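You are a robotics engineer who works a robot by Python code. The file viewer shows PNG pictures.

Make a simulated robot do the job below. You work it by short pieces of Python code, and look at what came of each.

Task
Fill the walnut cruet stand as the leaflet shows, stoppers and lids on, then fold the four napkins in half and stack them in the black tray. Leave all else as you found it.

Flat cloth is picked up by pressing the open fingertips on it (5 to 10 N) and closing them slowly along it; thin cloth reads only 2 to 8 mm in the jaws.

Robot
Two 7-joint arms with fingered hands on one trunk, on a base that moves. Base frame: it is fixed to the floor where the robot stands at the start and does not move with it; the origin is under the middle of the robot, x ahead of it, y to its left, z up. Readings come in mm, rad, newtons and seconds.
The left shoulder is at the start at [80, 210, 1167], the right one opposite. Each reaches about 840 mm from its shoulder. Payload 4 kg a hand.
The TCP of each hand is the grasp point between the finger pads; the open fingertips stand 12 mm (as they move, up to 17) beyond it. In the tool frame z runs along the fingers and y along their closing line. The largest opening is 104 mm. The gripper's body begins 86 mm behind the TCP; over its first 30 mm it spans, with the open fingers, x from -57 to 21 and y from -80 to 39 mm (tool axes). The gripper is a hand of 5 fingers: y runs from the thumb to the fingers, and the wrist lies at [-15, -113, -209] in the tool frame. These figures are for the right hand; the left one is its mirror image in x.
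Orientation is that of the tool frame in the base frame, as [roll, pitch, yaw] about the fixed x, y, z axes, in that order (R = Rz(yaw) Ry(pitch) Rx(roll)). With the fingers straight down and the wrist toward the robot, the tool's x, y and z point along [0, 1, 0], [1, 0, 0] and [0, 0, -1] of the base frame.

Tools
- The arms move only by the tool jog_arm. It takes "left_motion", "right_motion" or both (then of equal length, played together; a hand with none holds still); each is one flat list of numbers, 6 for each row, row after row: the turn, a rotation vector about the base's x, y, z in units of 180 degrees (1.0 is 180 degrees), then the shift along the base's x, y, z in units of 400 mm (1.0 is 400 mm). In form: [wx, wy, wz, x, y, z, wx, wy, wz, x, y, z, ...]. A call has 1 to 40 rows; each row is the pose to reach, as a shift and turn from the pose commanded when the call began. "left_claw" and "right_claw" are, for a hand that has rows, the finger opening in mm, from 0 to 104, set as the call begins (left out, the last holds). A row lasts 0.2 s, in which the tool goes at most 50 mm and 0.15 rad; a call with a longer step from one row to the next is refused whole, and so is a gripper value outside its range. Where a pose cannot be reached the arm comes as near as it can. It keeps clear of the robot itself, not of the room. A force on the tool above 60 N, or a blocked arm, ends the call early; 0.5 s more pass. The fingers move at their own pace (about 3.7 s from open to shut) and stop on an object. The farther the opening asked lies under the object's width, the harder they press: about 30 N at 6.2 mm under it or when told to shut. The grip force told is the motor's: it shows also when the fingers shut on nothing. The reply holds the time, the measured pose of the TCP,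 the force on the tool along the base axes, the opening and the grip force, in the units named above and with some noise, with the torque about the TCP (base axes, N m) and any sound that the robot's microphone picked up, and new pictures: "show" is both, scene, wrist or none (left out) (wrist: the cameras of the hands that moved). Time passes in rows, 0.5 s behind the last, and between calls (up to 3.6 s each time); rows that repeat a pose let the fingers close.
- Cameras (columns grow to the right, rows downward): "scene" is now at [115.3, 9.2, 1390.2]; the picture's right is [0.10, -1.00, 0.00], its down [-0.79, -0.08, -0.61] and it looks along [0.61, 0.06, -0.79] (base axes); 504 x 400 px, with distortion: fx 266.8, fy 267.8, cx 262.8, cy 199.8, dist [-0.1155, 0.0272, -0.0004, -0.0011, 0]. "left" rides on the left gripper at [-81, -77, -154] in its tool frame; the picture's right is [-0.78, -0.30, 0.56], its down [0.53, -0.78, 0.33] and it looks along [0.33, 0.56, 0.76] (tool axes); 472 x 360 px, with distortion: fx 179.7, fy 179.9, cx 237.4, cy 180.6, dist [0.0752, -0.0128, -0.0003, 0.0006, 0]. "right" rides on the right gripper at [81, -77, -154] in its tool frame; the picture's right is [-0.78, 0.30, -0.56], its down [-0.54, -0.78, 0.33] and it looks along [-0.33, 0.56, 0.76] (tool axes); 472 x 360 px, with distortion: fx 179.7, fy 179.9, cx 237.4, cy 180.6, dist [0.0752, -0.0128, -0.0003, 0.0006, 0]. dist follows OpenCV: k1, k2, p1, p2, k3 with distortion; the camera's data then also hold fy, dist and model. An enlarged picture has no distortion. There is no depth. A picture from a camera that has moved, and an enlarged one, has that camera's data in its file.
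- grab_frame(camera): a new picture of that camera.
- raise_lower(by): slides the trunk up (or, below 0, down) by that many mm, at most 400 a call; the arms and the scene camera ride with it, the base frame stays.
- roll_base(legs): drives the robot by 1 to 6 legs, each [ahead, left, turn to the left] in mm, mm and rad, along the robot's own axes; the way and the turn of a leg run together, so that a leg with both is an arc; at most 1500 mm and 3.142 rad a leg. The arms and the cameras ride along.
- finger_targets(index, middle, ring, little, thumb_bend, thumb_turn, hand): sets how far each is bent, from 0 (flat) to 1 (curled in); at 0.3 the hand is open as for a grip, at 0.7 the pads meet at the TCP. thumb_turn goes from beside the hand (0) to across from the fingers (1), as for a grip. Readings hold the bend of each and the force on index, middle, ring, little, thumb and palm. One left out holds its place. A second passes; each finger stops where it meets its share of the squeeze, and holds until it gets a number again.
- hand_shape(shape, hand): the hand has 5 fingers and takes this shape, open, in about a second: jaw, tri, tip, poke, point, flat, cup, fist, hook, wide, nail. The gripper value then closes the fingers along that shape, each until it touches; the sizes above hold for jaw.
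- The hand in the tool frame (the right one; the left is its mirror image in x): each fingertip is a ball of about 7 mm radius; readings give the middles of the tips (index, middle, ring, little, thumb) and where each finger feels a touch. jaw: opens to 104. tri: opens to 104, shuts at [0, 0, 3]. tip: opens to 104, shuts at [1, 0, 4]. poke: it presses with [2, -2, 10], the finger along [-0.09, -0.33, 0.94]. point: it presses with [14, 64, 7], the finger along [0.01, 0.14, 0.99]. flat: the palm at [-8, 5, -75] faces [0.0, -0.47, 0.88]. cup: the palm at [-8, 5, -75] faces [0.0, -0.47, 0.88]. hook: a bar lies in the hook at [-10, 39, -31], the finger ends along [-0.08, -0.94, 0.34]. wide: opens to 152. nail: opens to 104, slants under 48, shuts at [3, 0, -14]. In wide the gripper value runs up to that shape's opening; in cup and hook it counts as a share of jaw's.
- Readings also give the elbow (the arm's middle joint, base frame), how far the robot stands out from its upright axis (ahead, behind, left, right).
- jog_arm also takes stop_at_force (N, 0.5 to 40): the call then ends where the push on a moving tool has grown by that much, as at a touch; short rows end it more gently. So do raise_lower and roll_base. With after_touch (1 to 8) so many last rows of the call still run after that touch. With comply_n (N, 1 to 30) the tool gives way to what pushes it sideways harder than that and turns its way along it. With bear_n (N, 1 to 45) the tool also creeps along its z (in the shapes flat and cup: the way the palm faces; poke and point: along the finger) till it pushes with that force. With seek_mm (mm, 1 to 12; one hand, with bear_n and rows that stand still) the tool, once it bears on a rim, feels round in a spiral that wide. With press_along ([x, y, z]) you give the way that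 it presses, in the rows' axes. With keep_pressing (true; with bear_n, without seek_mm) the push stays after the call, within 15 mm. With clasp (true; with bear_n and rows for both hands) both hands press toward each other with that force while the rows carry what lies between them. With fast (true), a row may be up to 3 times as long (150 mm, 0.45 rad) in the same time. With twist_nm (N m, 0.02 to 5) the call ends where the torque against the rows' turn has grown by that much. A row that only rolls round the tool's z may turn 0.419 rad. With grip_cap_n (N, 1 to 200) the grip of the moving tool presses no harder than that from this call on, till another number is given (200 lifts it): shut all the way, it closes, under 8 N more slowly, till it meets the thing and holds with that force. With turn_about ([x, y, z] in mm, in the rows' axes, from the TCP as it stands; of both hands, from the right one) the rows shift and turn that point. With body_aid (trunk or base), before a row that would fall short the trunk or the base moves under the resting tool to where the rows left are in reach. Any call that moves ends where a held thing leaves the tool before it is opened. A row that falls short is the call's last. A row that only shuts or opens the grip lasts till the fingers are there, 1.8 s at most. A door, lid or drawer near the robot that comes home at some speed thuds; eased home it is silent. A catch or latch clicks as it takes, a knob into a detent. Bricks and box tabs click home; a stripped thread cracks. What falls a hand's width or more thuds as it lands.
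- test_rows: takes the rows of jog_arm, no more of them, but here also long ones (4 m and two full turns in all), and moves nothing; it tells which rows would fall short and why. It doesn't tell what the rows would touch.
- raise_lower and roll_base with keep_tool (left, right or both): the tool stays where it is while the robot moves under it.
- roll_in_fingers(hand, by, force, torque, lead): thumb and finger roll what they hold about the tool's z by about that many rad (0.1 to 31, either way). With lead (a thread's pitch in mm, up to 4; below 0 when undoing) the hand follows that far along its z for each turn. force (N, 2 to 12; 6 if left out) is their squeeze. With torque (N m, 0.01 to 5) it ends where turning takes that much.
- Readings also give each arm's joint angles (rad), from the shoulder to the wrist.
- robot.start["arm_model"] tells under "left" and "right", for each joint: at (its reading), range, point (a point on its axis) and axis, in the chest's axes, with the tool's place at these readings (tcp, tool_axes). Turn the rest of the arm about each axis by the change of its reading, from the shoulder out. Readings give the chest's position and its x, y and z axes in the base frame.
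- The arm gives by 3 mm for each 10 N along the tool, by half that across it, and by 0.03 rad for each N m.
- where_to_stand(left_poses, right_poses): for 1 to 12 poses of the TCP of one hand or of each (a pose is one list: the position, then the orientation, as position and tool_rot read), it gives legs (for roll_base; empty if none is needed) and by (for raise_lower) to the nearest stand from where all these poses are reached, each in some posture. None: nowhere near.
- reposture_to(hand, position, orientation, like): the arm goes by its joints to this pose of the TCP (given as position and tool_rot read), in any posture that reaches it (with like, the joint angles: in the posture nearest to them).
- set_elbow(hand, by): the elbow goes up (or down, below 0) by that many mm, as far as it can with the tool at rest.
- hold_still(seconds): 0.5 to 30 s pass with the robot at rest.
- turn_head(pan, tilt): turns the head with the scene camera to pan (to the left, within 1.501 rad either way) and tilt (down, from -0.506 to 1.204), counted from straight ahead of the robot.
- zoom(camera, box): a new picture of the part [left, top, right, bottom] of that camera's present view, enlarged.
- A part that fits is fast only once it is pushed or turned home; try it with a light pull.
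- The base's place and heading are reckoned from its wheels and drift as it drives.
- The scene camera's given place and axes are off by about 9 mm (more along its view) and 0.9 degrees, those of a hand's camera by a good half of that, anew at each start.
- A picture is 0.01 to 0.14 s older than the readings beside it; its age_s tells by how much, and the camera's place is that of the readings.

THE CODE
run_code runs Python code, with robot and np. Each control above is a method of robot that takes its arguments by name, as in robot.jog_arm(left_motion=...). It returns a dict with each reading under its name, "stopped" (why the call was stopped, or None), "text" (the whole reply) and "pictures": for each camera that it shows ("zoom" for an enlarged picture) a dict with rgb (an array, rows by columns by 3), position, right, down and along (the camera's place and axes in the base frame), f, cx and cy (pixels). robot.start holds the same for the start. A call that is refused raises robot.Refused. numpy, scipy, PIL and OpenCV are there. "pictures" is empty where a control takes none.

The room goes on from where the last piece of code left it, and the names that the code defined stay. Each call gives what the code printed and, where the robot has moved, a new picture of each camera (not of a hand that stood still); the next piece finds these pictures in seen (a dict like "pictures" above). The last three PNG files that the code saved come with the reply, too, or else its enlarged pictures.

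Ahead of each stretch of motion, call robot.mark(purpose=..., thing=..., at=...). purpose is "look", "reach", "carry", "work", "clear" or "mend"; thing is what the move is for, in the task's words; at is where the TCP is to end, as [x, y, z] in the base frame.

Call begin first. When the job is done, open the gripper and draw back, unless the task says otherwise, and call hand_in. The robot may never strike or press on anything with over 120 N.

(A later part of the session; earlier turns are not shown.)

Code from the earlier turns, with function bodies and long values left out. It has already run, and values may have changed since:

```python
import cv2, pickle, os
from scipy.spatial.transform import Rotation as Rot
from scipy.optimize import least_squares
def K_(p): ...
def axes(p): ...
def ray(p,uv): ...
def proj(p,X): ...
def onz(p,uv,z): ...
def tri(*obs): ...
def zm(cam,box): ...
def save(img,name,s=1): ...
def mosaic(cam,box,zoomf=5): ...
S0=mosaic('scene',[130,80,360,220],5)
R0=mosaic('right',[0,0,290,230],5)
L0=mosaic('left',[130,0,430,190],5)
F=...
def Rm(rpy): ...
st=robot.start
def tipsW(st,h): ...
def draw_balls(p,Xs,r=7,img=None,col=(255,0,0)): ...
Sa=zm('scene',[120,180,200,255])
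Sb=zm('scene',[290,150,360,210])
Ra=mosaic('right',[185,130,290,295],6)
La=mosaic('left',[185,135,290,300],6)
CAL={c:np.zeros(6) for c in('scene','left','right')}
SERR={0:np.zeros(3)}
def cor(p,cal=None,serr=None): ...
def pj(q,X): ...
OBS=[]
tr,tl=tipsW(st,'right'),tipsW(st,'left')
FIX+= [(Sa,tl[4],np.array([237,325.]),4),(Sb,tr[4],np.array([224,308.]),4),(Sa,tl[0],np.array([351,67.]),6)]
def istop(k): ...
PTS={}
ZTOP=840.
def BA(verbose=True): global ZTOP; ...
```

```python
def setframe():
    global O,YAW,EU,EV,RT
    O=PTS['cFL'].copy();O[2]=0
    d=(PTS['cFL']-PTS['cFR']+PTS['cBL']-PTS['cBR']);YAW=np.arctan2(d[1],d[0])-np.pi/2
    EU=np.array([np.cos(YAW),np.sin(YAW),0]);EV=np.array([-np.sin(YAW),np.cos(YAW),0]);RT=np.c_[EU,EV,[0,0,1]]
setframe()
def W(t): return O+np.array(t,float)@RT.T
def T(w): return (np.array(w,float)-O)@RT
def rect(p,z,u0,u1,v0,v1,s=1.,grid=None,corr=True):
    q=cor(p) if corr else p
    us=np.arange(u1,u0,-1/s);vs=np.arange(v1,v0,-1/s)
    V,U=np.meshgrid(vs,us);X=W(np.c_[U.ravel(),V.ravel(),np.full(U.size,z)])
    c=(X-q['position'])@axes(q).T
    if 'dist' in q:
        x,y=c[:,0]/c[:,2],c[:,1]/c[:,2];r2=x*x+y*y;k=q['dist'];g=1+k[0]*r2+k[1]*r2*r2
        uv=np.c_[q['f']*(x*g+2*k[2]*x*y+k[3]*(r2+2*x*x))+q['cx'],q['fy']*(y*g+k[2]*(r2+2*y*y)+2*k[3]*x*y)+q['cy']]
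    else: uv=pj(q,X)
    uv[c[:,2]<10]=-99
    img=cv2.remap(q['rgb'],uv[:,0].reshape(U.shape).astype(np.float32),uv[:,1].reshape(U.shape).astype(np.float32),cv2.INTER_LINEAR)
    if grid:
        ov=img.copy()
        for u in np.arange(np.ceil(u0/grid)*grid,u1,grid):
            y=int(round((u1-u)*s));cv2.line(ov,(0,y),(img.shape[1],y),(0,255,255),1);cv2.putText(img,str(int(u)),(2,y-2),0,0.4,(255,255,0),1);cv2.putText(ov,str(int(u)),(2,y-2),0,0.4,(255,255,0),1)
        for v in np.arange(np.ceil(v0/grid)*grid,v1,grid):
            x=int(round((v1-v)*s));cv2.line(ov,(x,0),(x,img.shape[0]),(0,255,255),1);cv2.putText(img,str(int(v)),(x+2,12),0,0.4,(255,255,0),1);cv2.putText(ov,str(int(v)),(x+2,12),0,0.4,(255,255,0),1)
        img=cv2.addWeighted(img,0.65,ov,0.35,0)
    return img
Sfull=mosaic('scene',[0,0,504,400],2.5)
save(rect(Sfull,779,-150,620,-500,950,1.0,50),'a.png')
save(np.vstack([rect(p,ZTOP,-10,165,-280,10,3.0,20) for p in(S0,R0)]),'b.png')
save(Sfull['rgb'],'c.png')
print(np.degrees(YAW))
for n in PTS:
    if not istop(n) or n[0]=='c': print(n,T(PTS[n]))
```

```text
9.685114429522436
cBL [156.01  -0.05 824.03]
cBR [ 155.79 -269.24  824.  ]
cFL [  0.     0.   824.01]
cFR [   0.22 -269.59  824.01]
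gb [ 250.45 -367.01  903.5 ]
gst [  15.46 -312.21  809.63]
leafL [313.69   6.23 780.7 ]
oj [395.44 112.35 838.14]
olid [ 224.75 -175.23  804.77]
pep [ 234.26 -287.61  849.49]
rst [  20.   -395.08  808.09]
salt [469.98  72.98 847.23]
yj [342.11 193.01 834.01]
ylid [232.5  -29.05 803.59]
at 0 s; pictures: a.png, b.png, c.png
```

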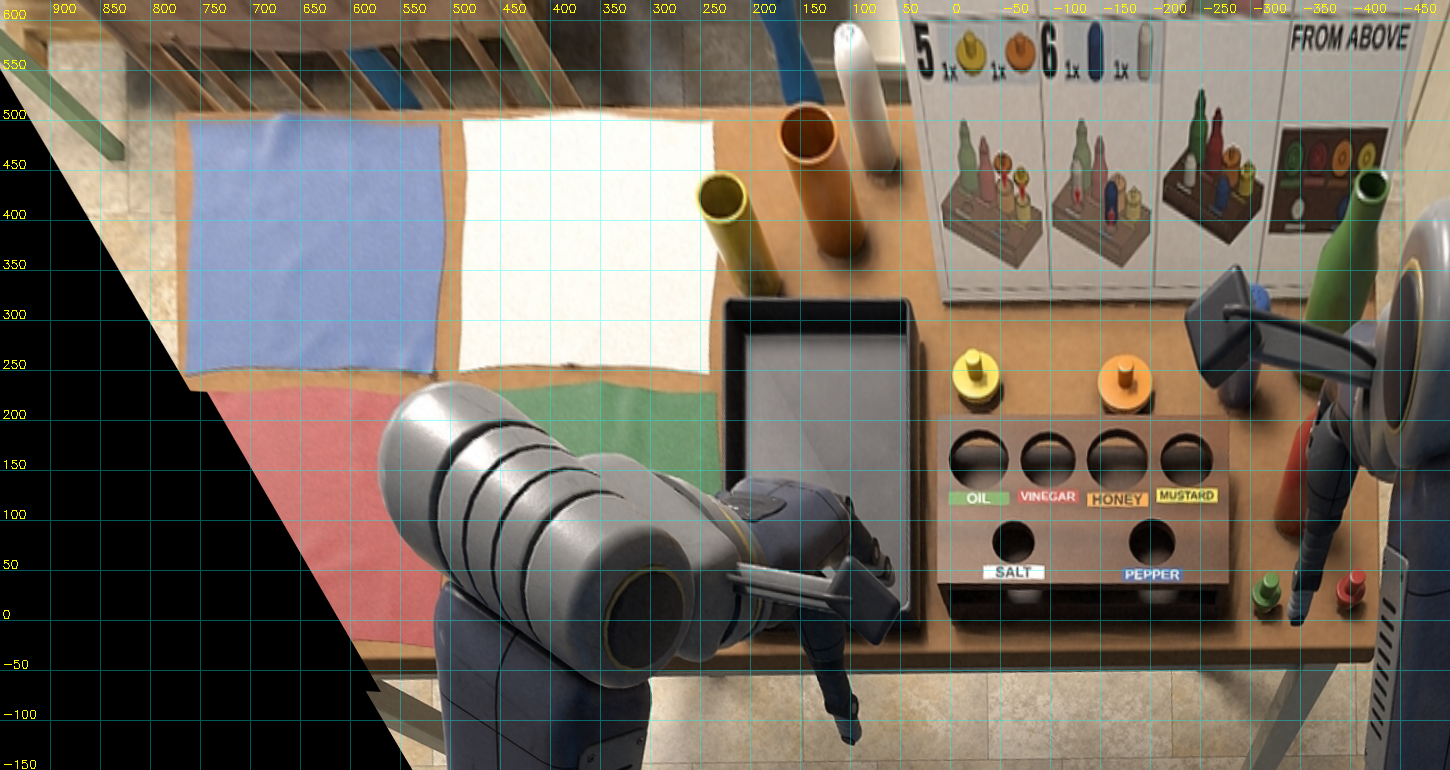

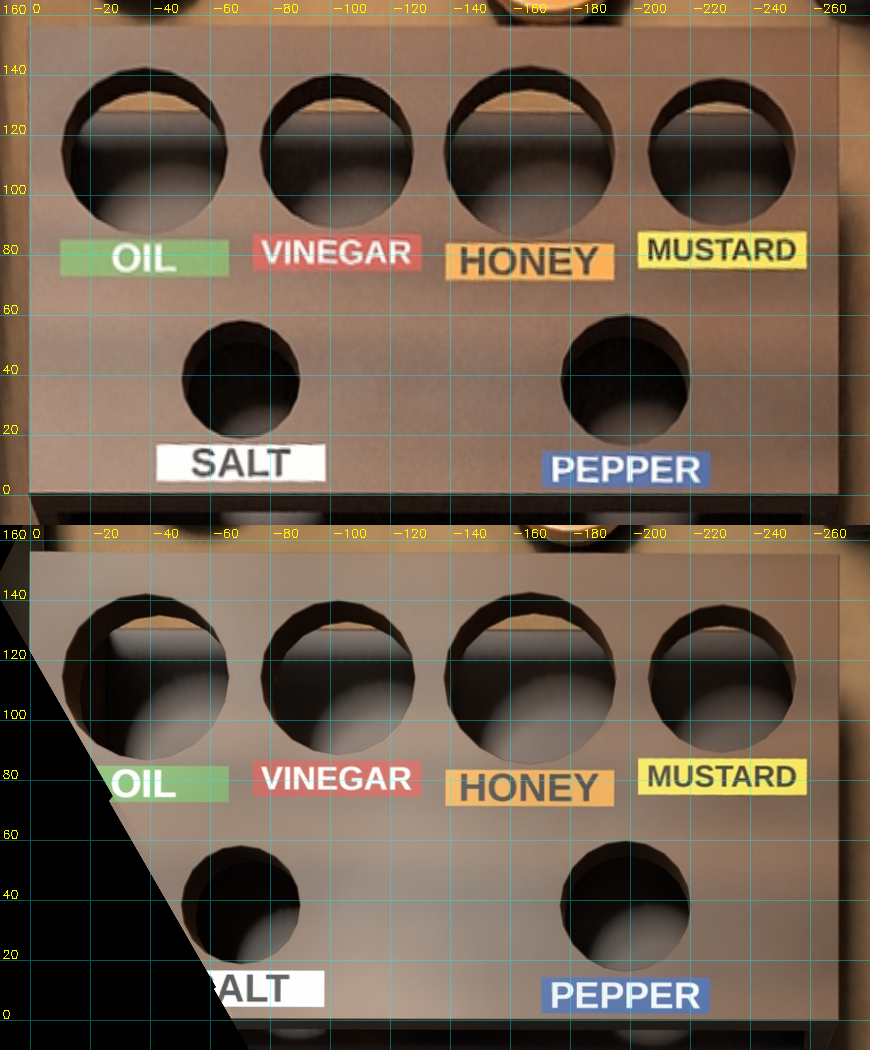

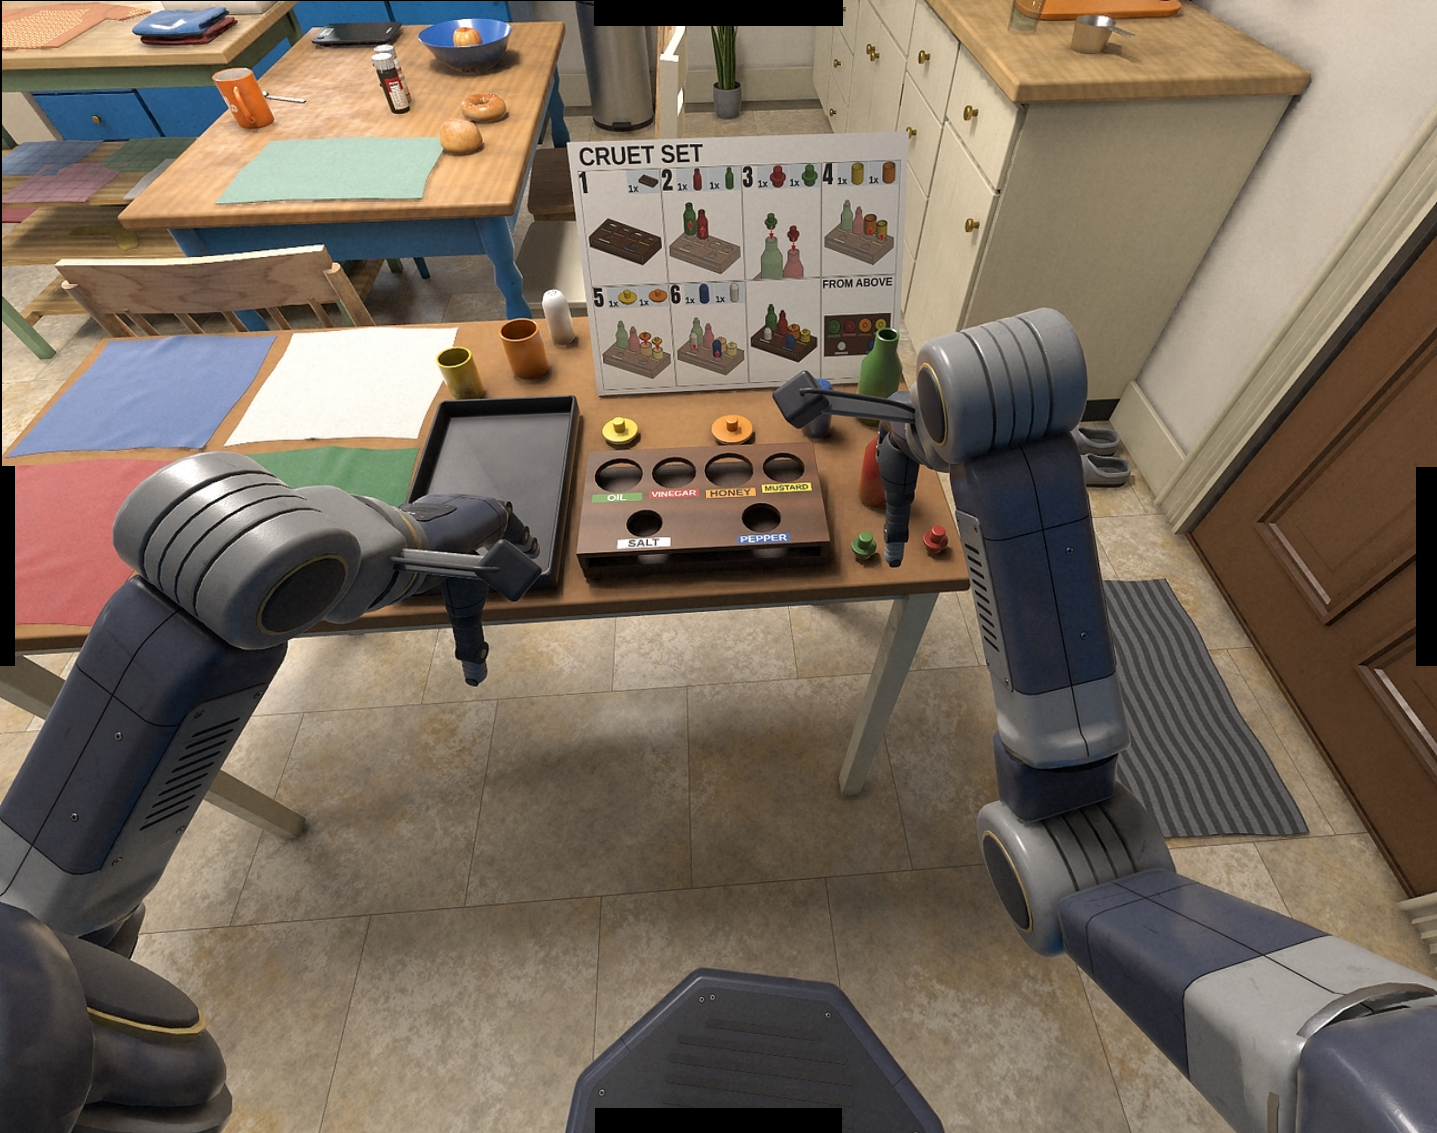

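```python
AM=robot.start['arm_model']
def rodr(a,t):
    Kx=np.array([[0,-a[2],a[1]],[a[2],0,-a[0]],[-a[1],a[0],0]]);return np.eye(3)+np.sin(t)*Kx+(1-np.cos(t))*Kx@Kx
AMn={h:dict(at=np.array(m['at']),ax=np.array([np.array(a)/np.linalg.norm(a) for a in m['axis']]),pt=np.array(m['point']),rg=np.array(m['range']),tcp=np.array(m['tcp']),R=np.array(m['tool_axes']).T) for h,m in AM.items()}
def fk(h,q):
    m=AMn[h];R=np.eye(3);t=np.zeros(3);P=[];A=[]
    for i in range(7):
        P.append(R@m['pt'][i]+t);A.append(R@m['ax'][i])
        Ri=rodr(m['ax'][i],q[i]-m['at'][i]);ti=m['pt'][i]-Ri@m['pt'][i]
        t=R@ti+t;R=R@Ri
    return R@m['tcp']+t,R@m['R'],np.array(P),np.array(A)
def ik(h,p,R,q0,n=150,centre=0.02):
    m=AMn[h];q=np.array(q0,float);lo,hi=m['rg'][:,0]+.03,m['rg'][:,1]-.03;mid=(lo+hi)/2;hw=(hi-lo)/2
    for it in range(n):
        x,Rq,P,A=fk(h,q);e=np.r_[(p-x)/300,Rot.from_matrix(R@Rq.T).as_rotvec()]
        J=np.vstack([np.cross(A,x-P).T/300,A.T]);Jp=J.T@np.linalg.inv(J@J.T+1e-3*np.eye(6))
        z=(q-mid)/hw;g=-(z**7*3+0*z)*centre*10*(it<n-15)
        dq=Jp@e+(np.eye(7)-Jp@J)@g;dq*=min(1,0.2/np.abs(dq).max());q=np.clip(q+dq,lo,hi)
    x,Rq,P,A=fk(h,q);return q,np.linalg.norm(p-x),np.linalg.norm(Rot.from_matrix(R@Rq.T).as_rotvec()),P
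RD=np.array([[0,1,0],[1,0,0],[0,0,-1.]]).T
def Rz(d): return rodr(np.array([0,0,1.]),np.radians(d))
def ori(yaw=0,lean=0,pitch=0):
    "tool orientation in the table frame; lean about the closing line, pitch about tool x"
    return Rz(yaw)@RD@rodr(np.array([0,1.,0]),np.radians(lean))@rodr(np.array([1.,0,0]),np.radians(pitch))
def chk(h,base,items,q0=None):
    u,v,hd,cz=base;q=np.array(AMn[h]['at'] if q0 is None else q0)
    for nm,t,R in items:
        p=Rz(-hd)@(np.array(t,float)-[u,v,cz]);q,e,ea,P=ik(h,p,Rz(-hd)@R,q)
        print(f'{nm:8s} err {e:5.1f} {ea:4.2f} q',q,'elbow',np.round(Rz(hd)@P[3]+[u,v,cz]),'reach',round(np.linalg.norm(P[5]-P[1])))
    return q
S_=cor(Sfull)
for nm,uv in(('legR',(850,793)),('legL',(298,830))): print(nm,T(onz(S_,uv,0)))
print('base',T([2,0,0]))
# leaflet top corners: on the plane v = 6 and v = -395
for uv,vv in(((568,142),6.2),((908,132),-395),((598,393),6.2)):
    o,d=ray(S_,uv);o=T(o);d=d@RT;print('leaf',o+d*(vv-o[1])/d[1])
A=[('gb',(250,-367,895),ori()),('gb up',(200,-367,990),ori()),('oil up',(114,-38,990),ori()),('oil',(114,-38,905),ori()),('rb',(110,-355,880),ori()),('vin',(114,-102,890),ori()),('gst',(15,-312,803),ori()),('rst',(20,-395,803),ori()),('oil st',(114,-38,940),ori())]
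for b in((-400,-100,0,1167),(-400,-60,0,1267)):
    print(b);chk('right',b,A)
B=[('oj',(395,112,825),ori(10)),('oj up',(250,112,1000),ori(10)),('hon',(114,-166,835),ori()),('yj',(342,193,822),ori(20)),('mus',(114,-231,832),ori()),('ylid',(232,-29,798),ori()),('olid',(225,-175,798),ori()),('pep',(234,-288,830),ori()),('peph',(38,-199,840),ori())]
for b in((-270,90,0,1167),(-270,90,0,1267)):
    print(b);chk('right',b,B)
```

```text
legR [  -2.91 -389.48    0.  ]
legL [ -5.68 721.52   0.  ]
base [-576.68 -145.28    0.  ]
leaf [ 458.8     6.2  1045.95]
leaf [ 411.83 -395.   1062.85]
leaf [311.79   6.2  788.32]
(-400, -100, 0, 1167)
gb       err   0.0 0.00 q [ 0.34  0.85 -0.33  1.22  0.27 -1.38  0.  ] elbow [-124. -388.  955.] reach 469
gb up    err   0.0 0.00 q [ 0.89  1.45 -1.32  1.48  1.08 -1.26  0.57] elbow [-150. -553. 1127.] reach 417
oil up   err   0.0 0.00 q [ 0.07  1.65 -1.55  1.49  1.01 -1.5   1.43] elbow [ -26. -352. 1192.] reach 415
oil      err   0.0 0.00 q [ 0.07  1.44 -1.62  1.48  0.8  -1.43  1.48] elbow [ -27. -352. 1130.] reach 417
rb       err   0.0 0.00 q [ 1.13  1.1  -1.51  1.83  0.73 -1.22  0.68] elbow [-228. -561. 1030.] reach 334
vin      err   0.0 0.00 q [ 0.29  1.37 -1.63  1.63  0.73 -1.4   1.42] elbow [ -46. -414. 1110.] reach 383
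gst      err   0.0 0.00 q [ 1.35  0.99 -1.99  2.07  0.35 -1.14  0.99] elbow [-283. -564. 1010.] reach 273
rst      err   0.0 0.00 q [ 1.49  1.25 -2.03  1.99  0.57 -0.84  0.89] elbow [-318. -599. 1080.] reach 294
oil st   err   0.0 0.00 q [ 0.07  1.54 -1.6   1.49  0.9  -1.45  1.47] elbow [ -25. -352. 1159.] reach 414
(-400, -60, 0, 1267)
gb       err   0.0 0.00 q [ 0.28  0.71 -0.08  1.05  0.19 -1.13 -0.23] elbow [-148. -323. 1028.] reach 500
gb up    err   0.0 0.00 q [ 0.75  0.84 -0.78  1.42  0.54 -1.37  0.12] elbow [-175. -427. 1057.] reach 429
oil up   err   0.0 0.00 q [ 0.21  1.38 -1.63  1.57  0.74 -1.41  1.45] elbow [ -38. -351. 1213.] reach 396
oil      err   0.0 0.00 q [ 0.21  0.98 -1.48  1.47  0.36 -1.38  1.29] elbow [ -84. -341. 1098.] reach 419
rb       err   0.0 0.00 q [ 1.12  0.43 -1.08  1.65  0.38 -1.2   0.02] elbow [-287. -384.  991.] reach 379
vin      err   0.0 0.00 q [ 0.31  0.54 -1.06  1.57  0.02 -1.38  0.8 ] elbow [-188. -332. 1005.] reach 395
gst      err   0.0 0.00 q [ 0.77 -0.18 -0.44  1.79  0.16 -1.02 -0.4 ] elbow [-380. -227.  975.] reach 344
rst      err   0.0 0.00 q [ 0.73 -0.03 -0.18  1.68  0.35 -1.11 -0.62] elbow [-346. -254.  968.] reach 370
oil st   err   0.0 0.00 q [-0.33  0.54 -0.36  1.52 -0.21 -1.52  0.65] elbow [-189. -232. 1000.] reach 407
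(-270, 90, 0, 1167)
oj       err   0.0 0.00 q [-0.31  0.92 -0.22  0.82 -0.02 -1.1   0.32] elbow [ 25. -57. 970.] reach 535
oj up    err   0.0 0.00 q [-1.29  1.39  1.24  1.6  -1.13 -1.31 -0.42] elbow [-128.  167. 1108.] reach 390
hon      err   0.0 0.00 q [-1.05  0.94  1.93  2.2  -0.26 -1.46 -1.22] elbow [-86. 103. 997.] reach 237
yj       err   0.0 0.00 q [-0.96  1.08  1.13  0.89 -0.8  -0.94 -0.21] elbow [ -58.  103. 1019.] reach 524
mus      err   0.0 0.00 q [-0.45  0.03  1.04  2.11  0.32 -1.57 -0.51] elbow [-200. -106.  867.] reach 262
ylid     err   0.0 0.00 q [-0.84  0.3   0.73  1.73 -0.25 -1.31  0.06] elbow [-152.  -56.  876.] reach 358
olid     err   0.0 0.00 q [-0.48  0.3   0.84  1.76  0.02 -1.36 -0.41] elbow [-133.  -73.  876.] reach 350
pep      err   0.0 0.00 q [ 0.    0.51  0.71  1.62  0.09 -1.52 -0.71] elbow [ -60. -108.  898.] reach 384
peph     err   0.0 0.00 q [-0.49 -0.53  0.89  2.36  0.53 -1.34 -0.14] elbow [-342. -183.  914.] reach 190
(-270, 90, 0, 1267)
oj       err   0.0 0.00 q [-0.33  0.88 -0.24  0.54 -0.04 -0.8   0.38] elbow [  18.  -55. 1062.] reach 568
oj up    err   0.0 0.00 q [-0.96  0.71  0.61  1.59 -0.48 -1.51  0.03] elbow [ -97.   36. 1029.] reach 392
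hon      err   0.0 0.00 q [-0.63 -0.35  0.71  1.96  0.24 -1.04 -0.02] elbow [-295. -180.  991.] reach 301
yj       err   0.0 0.00 q [-0.69  0.84  0.43  0.63 -0.39 -0.79  0.12] elbow [ -34.   20. 1054.] reach 558
mus      err   0.0 0.00 q [-0.54 -0.27  0.92  1.88  0.44 -1.1  -0.37] elbow [-280. -155.  981.] reach 322
ylid     err   0.0 0.00 q [-0.69  0.16  0.51  1.5  -0.2  -1.    0.21] elbow [-175.  -94.  968.] reach 413
olid     err   0.0 0.00 q [-0.39  0.14  0.69  1.53  0.12 -1.02 -0.36] elbow [-172.  -99.  968.] reach 406
pep      err   0.0 0.00 q [ 0.01  0.36  0.7   1.42  0.2  -1.21 -0.75] elbow [-101. -109.  981.] reach 428
peph     err   0.0 0.00 q [ 0.12 -0.49  0.35  2.1   0.45 -1.05 -0.49] elbow [-349.  -94. 1012.] reach 264
at 0 s; pictures: none, as the robot has not moved
```

```python
LF={'L_a':((707,262),(889,296),(624,191)),'L_b':((562,269),(682,149),(502,331)),'L_c':((546,61),None,(334,132)),'L_d':((850,48),(1199,171),None)}
Xs=[]
for k,v in LF.items():
    X,e=tri(*[(cor(p),uv) for p,uv in zip((S0,R0,L0),v) if uv]);Xs.append(X);print(k,T(X),e)
Xs=np.array(Xs);c0=Xs.mean(0);nrm=np.linalg.svd(Xs-c0)[2][2];nrm*=-np.sign(nrm[0]);print(nrm@RT)
e1=np.cross([0,0,1.],nrm);e1/=np.linalg.norm(e1);e2=np.cross(e1,nrm);print(e1@RT,e2@RT)
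PL={'L':dict(o=c0,e1=e1,e2=e2,box=(-200,200,-215,75),s=2.),'T':dict(o=W([165,10,ZTOP]),e1=-EV,e2=-EU,box=(0,290,0,175),s=3.)}
def prect(p,pl):
    q=cor(p);a0,a1,b0,b1=pl['box'];s=pl['s']
    A,B=np.meshgrid(np.arange(a0,a1,1/s),np.arange(b0,b1,1/s));X=pl['o']+np.outer(A.ravel(),pl['e1'])+np.outer(B.ravel(),pl['e2'])
    uv=pj(q,X);uv[((X-q['position'])@q['along'])<10]=-99
    return cv2.remap(q['rgb'],uv[:,0].reshape(A.shape).astype(np.float32),uv[:,1].reshape(A.shape).astype(np.float32),cv2.INTER_LINEAR)
def pX(pl,xy): return pl['o']+(pl['box'][0]+xy[0]/pl['s'])*pl['e1']+(pl['box'][2]+xy[1]/pl['s'])*pl['e2']
SL=mosaic('scene',[190,30,335,140],5)
REF={'L':(SL,prect(SL,PL['L'])),'T':(S0,prect(S0,PL['T']))}
def gray(i): return cv2.GaussianBlur(cv2.cvtColor(i,cv2.COLOR_RGB2GRAY).astype(np.float32),(0,0),1.0)
KP={}
m=np.zeros(REF['L'][1].shape[:2],np.uint8);m[40:-40,40:-40]=255;m[400:,660:]=0;m[500:,480:]=0
KP['L']=[tuple(int(a) for a in c[0]) for c in cv2.goodFeaturesToTrack(gray(REF['L'][1]),45,0.03,45,mask=m,blockSize=15)]
KP['T']=[(130,272),(165,272),(285,267),(335,267),(390,267),(480,277),(530,277),(580,277),(672,265),(722,265),(775,265),(205,478),(270,478),(570,484),(625,484),(682,484)]
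REFOBS={}
for k in 'LT':
    for i,xy in enumerate(KP[k]):
        REFOBS[f'{k}_{i}']=(REF[k][0],f'{k}_{i}',pj(cor(REF[k][0]),pX(PL[k],xy))[0],0.8)
im=REF['L'][1].copy()
for xy in KP['L']: cv2.circle(im,xy,4,(255,0,0))
im2=REF['T'][1].copy()
for xy in KP['T']: cv2.circle(im2,xy,4,(255,0,0))
save(im,'a.png');save(im2,'b.png')
def match(p,search=12,thr=0.8,planes='LT',add=True):
    n=0;offs=[]
    for k in planes:
        pl=PL[k];rg=gray(REF[k][1]);im=prect(p,pl);g=gray(im);sr=int(search*pl['s']);hx,hy=(26,26) if k=='L' else (28,17)
        pad=sr+40;gp=np.pad(g,pad);vp=np.pad(im.sum(2)>0,pad);cand=[]
        for i,(x,y) in enumerate(KP[k]):
            t=rg[y-hy:y+hy+1,x-hx:x+hx+1];w=gp[y+pad-hy-sr:y+pad+hy+sr+1,x+pad-hx-sr:x+pad+hx+sr+1]
            if w.std()<1: continue
            c=cv2.matchTemplate(w,t,cv2.TM_CCOEFF_NORMED);_,mx,_,(a,b)=cv2.minMaxLoc(c)
            if mx<thr or a in(0,2*sr) or b in(0,2*sr): continue
            if not vp[y+pad+b-sr-hy:y+pad+b-sr+hy,x+pad+a-sr-hx:x+pad+a-sr+hx].all(): continue
            da=.5*(c[b,a-1]-c[b,a+1])/(c[b,a-1]-2*mx+c[b,a+1]);db=.5*(c[b-1,a]-c[b+1,a])/(c[b-1,a]-2*mx+c[b+1,a])
            cand.append((i,np.array([x+a-sr+da,y+b-sr+db]),np.array([a-sr+da,b-sr+db])/pl['s']))
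        if not cand: continue
        med=np.median([c[2] for c in cand],0);cand=[c for c in cand if np.linalg.norm(c[2]-med)<6];offs.append((k,len(cand),med))
        for i,xy,_ in cand:
            nm=f'{k}_{i}'
            if add:
                if not any(o[1]==nm for o in OBS): OBS.append(REFOBS[nm]);PTS[nm]=pX(pl,KP[k][i])
                OBS.append((p,nm,pj(cor(p),pX(pl,xy))[0],0.8))
    print(p['cam'],offs)
match(R0);match(L0)
robot.mark(purpose='reach',thing='green oil bottle',at=[539,-68,1038])
r=robot.raise_lower(by=90);print(r['text'])
```

```text
L_a [ 319.65 -204.21  788.59] [0.7, 0.8, 0.5]
L_b [ 317.69 -103.22  788.9 ] [0.9, 0.3, 0.6]
L_c [ 388.87 -102.81  900.98] [1.5, 1.5]
L_d [ 404.27 -306.87  894.3 ] [0.7, 0.7]
[-0.83 -0.07  0.56]
[ 0.08 -1.    0.  ] [-0.56 -0.05 -0.83]
right [('L', 11, array([ 0.55, -0.11], dtype=float32)), ('T', 14, array([-0.04,  0.38], dtype=float32))]
left [('L', 18, array([ 0.89, -1.28], dtype=float32)), ('T', 16, array([0.28, 0.11], dtype=float32))]
clock: 1.7
left_position: [404.5, 241.1, 1025.4]
left_tool_rot: [-3.136, 0.002, 1.569]
left_contact_force: [-0.1, 1.6, -0.8]
left_moment: [-0.18, -0.06, -0.21]
left_gripper_width: 103.7
left_grasp_force: 0.0
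left_shape: jaw
left_bend: [0.3, 0.3, 0.3, 0.3, 0.3, 0.97]
left_finger forces: [0.0, 0.1, 0.0, 0.0, 0.1, 0.1]
left_fingertips: [[-6.4, 58.0, 2.8], [10.8, 59.1, 4.1], [28.8, 59.6, -0.4], [43.1, 57.0, -19.2], [-0.5, -59.2, 1.9]]
left_joint angles: [1.269, 0.803, -1.265, 2.276, 0.656, -1.702, 0.539]
left_elbow: [125.0, 418.0, 1044.0]
right_position: [538.3, -68.3, 1038.1]
right_tool_rot: [-3.14, 0.002, 1.571]
right_contact_force: [0.0, 2.0, 1.9]
right_moment: [-0.1, 0.14, -0.17]
right_gripper_width: 103.7
right_grasp_force: 0.0
right_shape: jaw
right_bend: [0.3, 0.3, 0.3, 0.3, 0.3, 0.97]
right_finger forces: [0.0, 0.1, 0.0, 0.0, 0.0, 0.0]
right_fingertips: [[5.2, 58.2, 3.4], [-10.6, 59.2, 4.3], [-27.9, 59.1, -0.1], [-42.6, 56.8, -18.7], [-0.8, -58.8, 2.5]]
right_joint angles: [-0.202, 0.707, -0.201, 1.703, -0.108, -1.796, 0.337]
right_elbow: [257.0, -178.0, 1016.0]
trunk travel left (down, up): [-632.0, 208.0]
robot x, y, heading: [2.1, -0.4, -0.001]
stands out: [610.0, 270.0, 490.0, 280.0]
chest position: [2.8, 1.0, 1256.3]
chest axes: [[1.0, 0.0, -0.0022], [0.0, 1.0, -0.0008], [0.0022, 0.0008, 1.0]]
head pan, tilt: [0.098, 0.913]
at 2 s; pictures: scene, right, left, a.png, b.png
```

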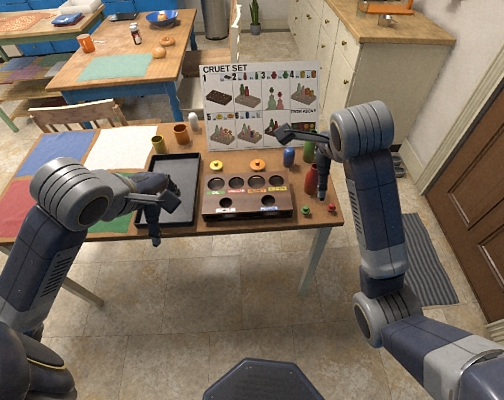

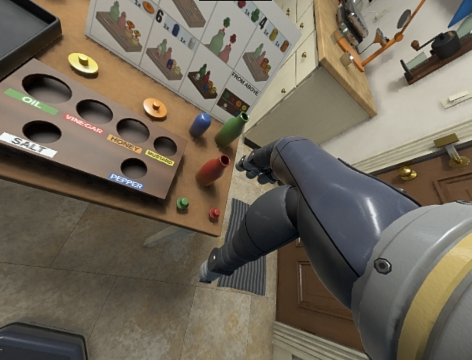

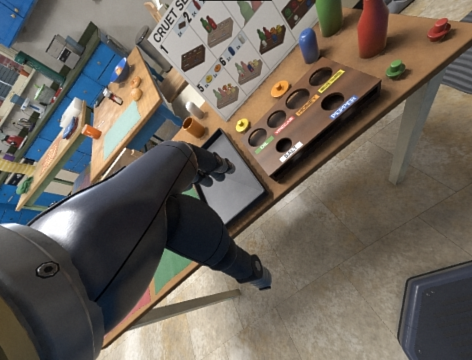

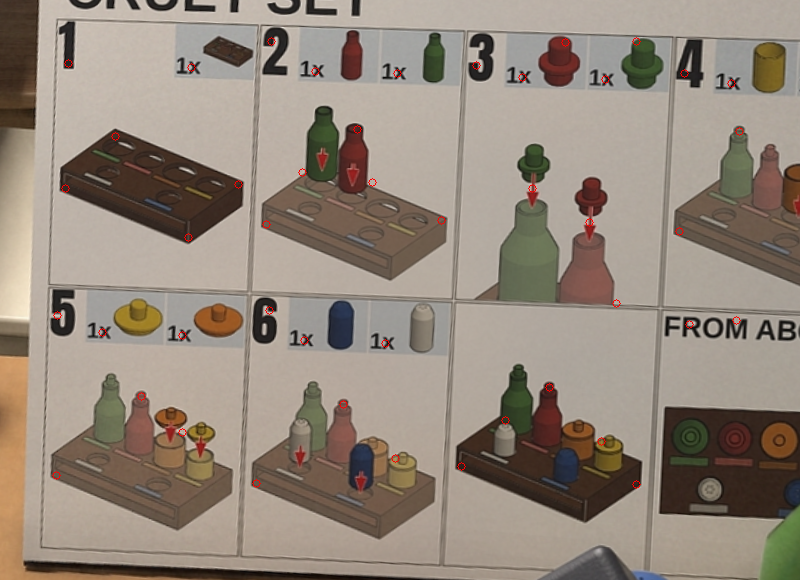

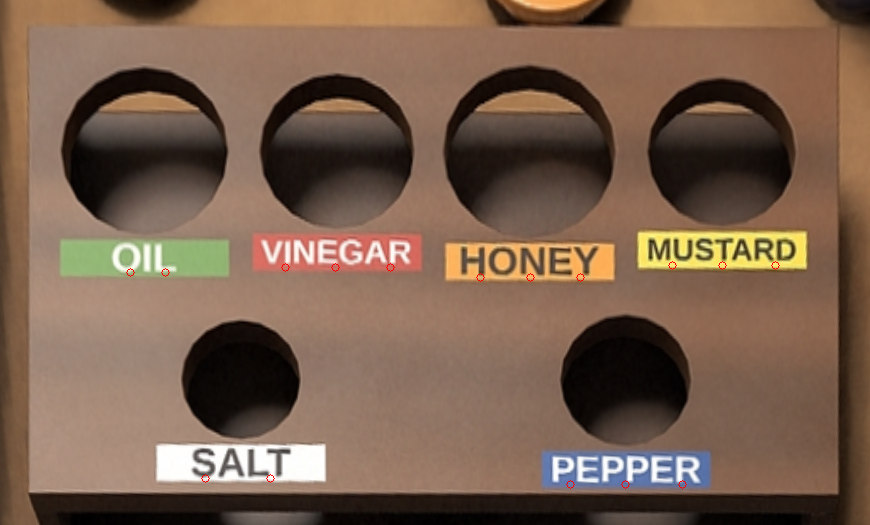

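```python
STAND=0
def shot(cam,Xs,zf=5,marg=8):
    "enlarged stitched picture that covers these table-frame points"
    p=dict(robot.grab_frame(camera=cam)['pictures'][cam]);p['cam']=cam;p['stand']=STAND
    q=cor(p);Xw=W(np.atleast_2d(Xs));ok=((Xw-q['position'])@q['along'])>20;uv=proj(q,Xw[ok]);H_,W_=p['rgb'].shape[:2]
    l,t=np.maximum(uv.min(0)-marg,0);r_,b=np.minimum(uv.max(0)+marg,[W_,H_])
    m=mosaic(cam,[l,t,r_,b],zf);m['stand']=STAND;return m
AREA=[(-10,230,780),(-10,-410,780),(520,230,850),(500,0,1040),(500,-400,1040)]
S1=shot('scene',AREA);R1=mosaic('right',[0,0,290,240],5);L1=mosaic('left',[140,0,460,190],5)
for p in(S1,R1,L1): match(p)
sol=BA();setframe();print(O,np.degrees(YAW))
save(S1['rgb'],'a.png');save(R1['rgb'],'b.png');save(L1['rgb'],'c.png')
```

```text
scene [('L', 43, array([-0.26,  1.09], dtype=float32)), ('T', 16, array([-0.17,  0.21], dtype=float32))]
right [('L', 25, array([0.35, 1.19], dtype=float32)), ('T', 16, array([0.12, 0.74], dtype=float32))]
left [('L', 30, array([ 1.29, -0.6 ], dtype=float32)), ('T', 16, array([-0.06,  0.56], dtype=float32))]
scene [-3.27 -6.1  21.34  0.38  0.47  0.36] sd [1.09 0.89 0.94 0.07 0.09 0.1 ]
left [-2.22 -0.19  4.61  0.28  0.02  0.48] sd [0.57 0.56 0.98 0.1  0.06 0.1 ]
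right [ 5.4   6.61  2.22 -0.5  -0.28  0.1 ] sd [0.55 0.47 0.84 0.09 0.06 0.1 ]
ztop 825.77 sd 0.89 stands {}
scene 50 rms px 0.72; right 50 rms px 0.65; left 65 rms px 0.98; scene 45 rms px 0.06; scene 59 rms px 0.07; right 41 rms px 0.08; left 46 rms px 0.1; 
[544.59 239.52   0.  ] 9.835154309491466
at 2 s; pictures: a.png, b.png, c.png
```

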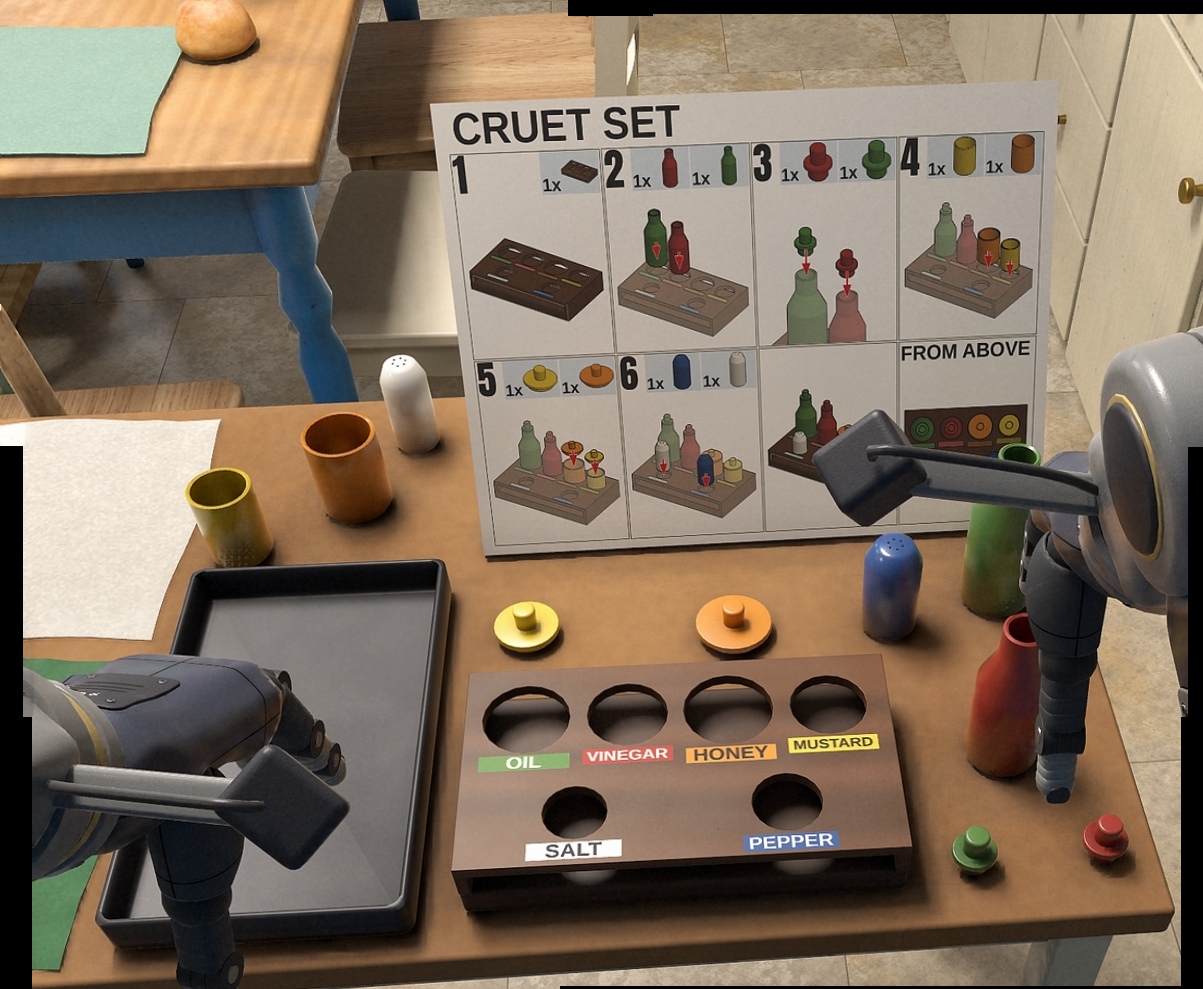

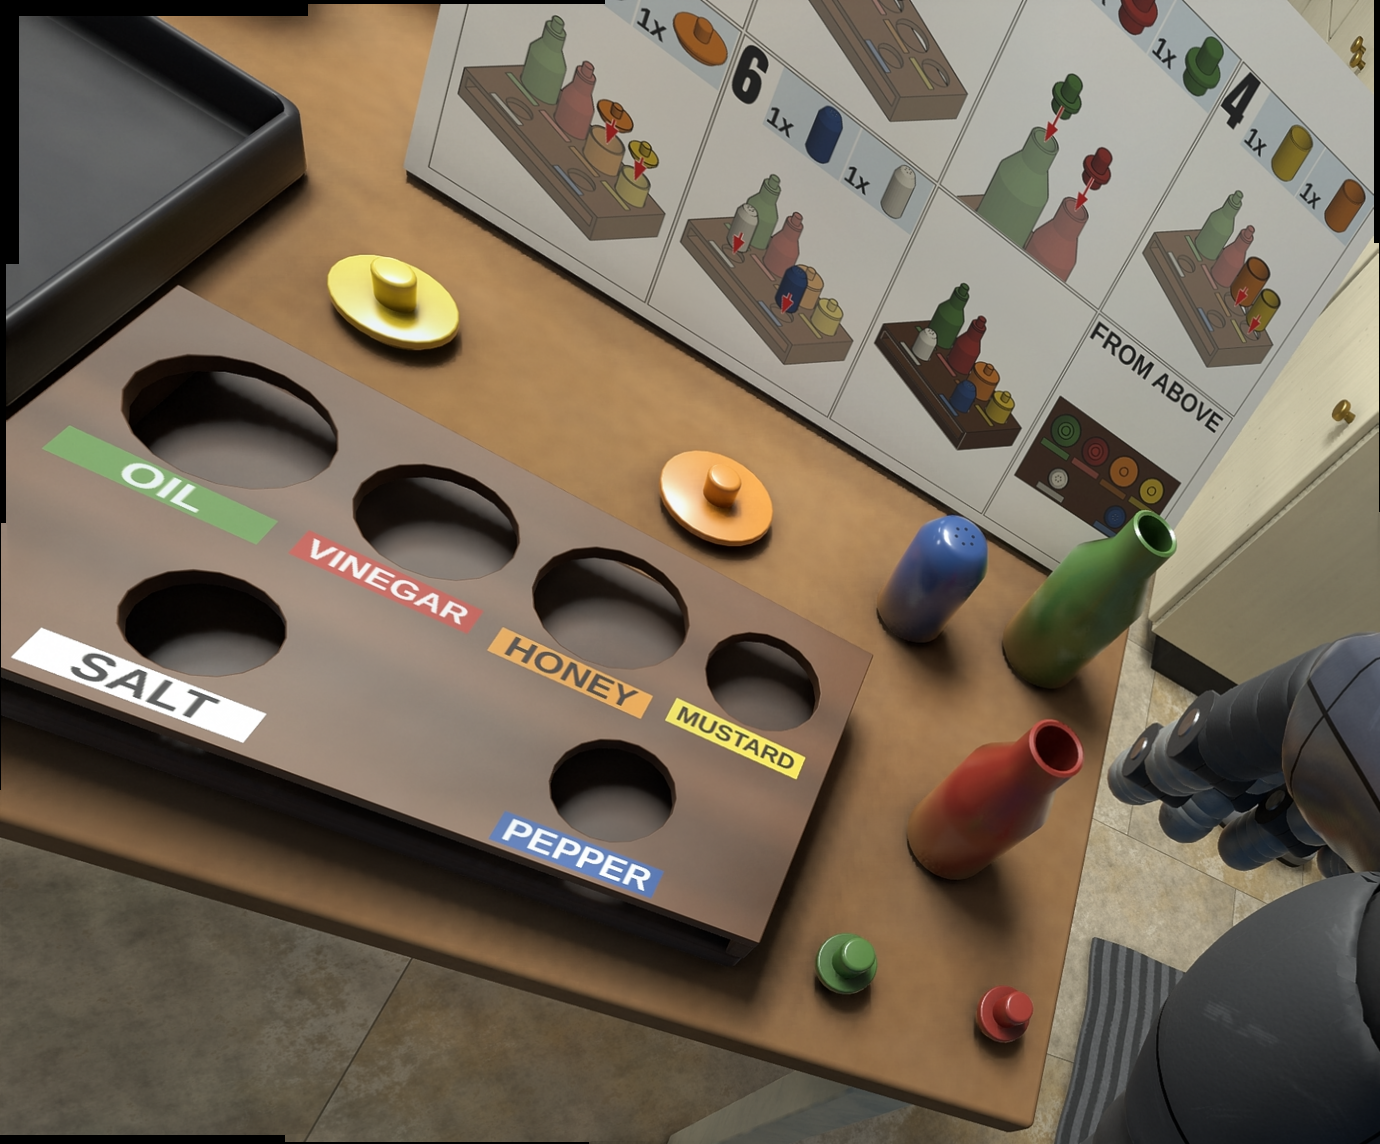

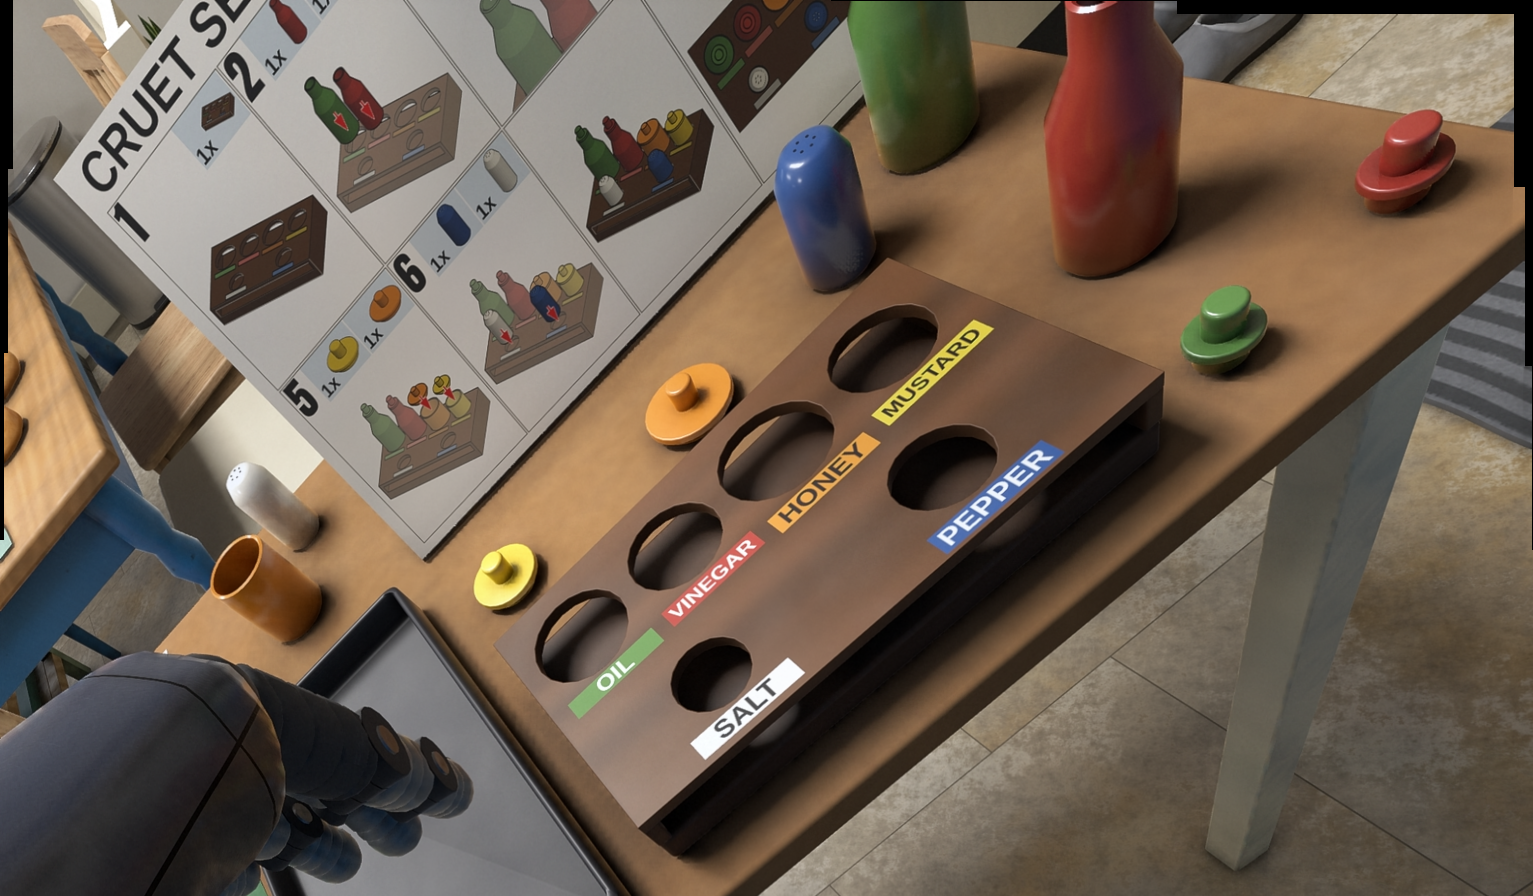

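```python
robot.mark(purpose='reach',thing='green oil bottle',at=W([146,-178,1038]).tolist())
r=robot.roll_base(legs=[[183,51,0.172]]);print(r['text']);LAST=r
STAND=1;SERR[1]=np.zeros(3)
AREA2=[(-10,10,780),(-10,-410,780),(460,0,1000),(480,-400,1000)]
S2=shot('scene',AREA2);R2=shot('right',[(0,0,825),(0,-410,780),(150,0,825),(250,-380,910),(400,-100,900),(400,-400,900)],4)
for p in(S2,R2): match(p,search=20)
sol=BA();setframe()
save(S2['rgb'],'a.png');save(R2['rgb'],'b.png')
```

```text
clock: 3.9
left_position: [534.3, 373.9, 1026.2]
left_tool_rot: [-3.138, 0.002, 1.74]
left_contact_force: [-0.2, 2.6, -0.3]
left_moment: [-0.26, 0.03, -0.32]
left_gripper_width: 103.7
left_grasp_force: 0.1
left_shape: jaw
left_bend: [0.3, 0.3, 0.3, 0.3, 0.3, 0.97]
left_finger forces: [0.0, 0.0, 0.0, 0.0, 0.0, 0.1]
left_fingertips: [[-6.4, 58.0, 2.8], [10.8, 59.1, 4.1], [28.8, 59.6, -0.4], [43.1, 57.0, -19.2], [-0.5, -59.2, 1.9]]
left_joint angles: [1.267, 0.805, -1.262, 2.279, 0.658, -1.703, 0.541]
left_elbow: [229.0, 501.0, 1044.0]
right_position: [719.1, 93.1, 1038.5]
right_tool_rot: [-3.14, 0.002, 1.744]
right_contact_force: [0.9, 0.7, 0.7]
right_moment: [-0.13, 0.22, -0.19]
right_gripper_width: 103.7
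right_grasp_force: 0.1
right_shape: jaw
right_bend: [0.3, 0.3, 0.3, 0.3, 0.3, 0.97]
right_finger forces: [0.0, 0.1, 0.0, 0.0, 0.1, 0.0]
right_fingertips: [[5.2, 58.2, 3.4], [-10.6, 59.2, 4.3], [-27.9, 59.1, -0.1], [-42.6, 56.8, -18.7], [-0.8, -58.8, 2.5]]
right_joint angles: [-0.204, 0.709, -0.201, 1.702, -0.108, -1.798, 0.339]
right_elbow: [461.0, -63.0, 1016.0]
trunk travel left (down, up): [-631.0, 209.0]
robot x, y, heading: [175.6, 68.3, 0.178]
stands out: [620.0, 270.0, 490.0, 280.0]
chest position: [179.8, 69.0, 1256.3]
chest axes: [[0.9853, 0.1711, -0.0025], [-0.1711, 0.9853, -0.0009], [0.0023, 0.0013, 1.0]]
head pan, tilt: [0.098, 0.913]
scene [('L', 23, array([1.04, 1.04], dtype=float32)), ('T', 16, array([ 0.46, -0.51], dtype=float32))]
right [('L', 17, array([1.57, 1.52], dtype=float32)), ('T', 16, array([0.59, 0.92], dtype=float32))]
scene [-3.03 -4.97 21.03  0.27  0.49  0.33] sd [1.06 0.66 0.89 0.04 0.09 0.1 ]
left [-2.03  0.03  4.77  0.22  0.08  0.5 ] sd [0.56 0.52 0.95 0.09 0.06 0.1 ]
right [ 5.32  6.81  2.35 -0.57 -0.31  0.04] sd [0.54 0.45 0.81 0.08 0.06 0.1 ]
ztop 825.61 sd 0.84 stands {1: array([-0.89,  0.37,  0.11])}
scene 50 rms px 0.73; right 50 rms px 0.66; left 65 rms px 0.97; scene 45 rms px 0.09; scene 59 rms px 0.11; right 41 rms px 0.15; left 46 rms px 0.12; scene 39 rms px 0.15; right 33 rms px 0.17;
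at 4 s; pictures: scene, right, left, a.png, b.png
```

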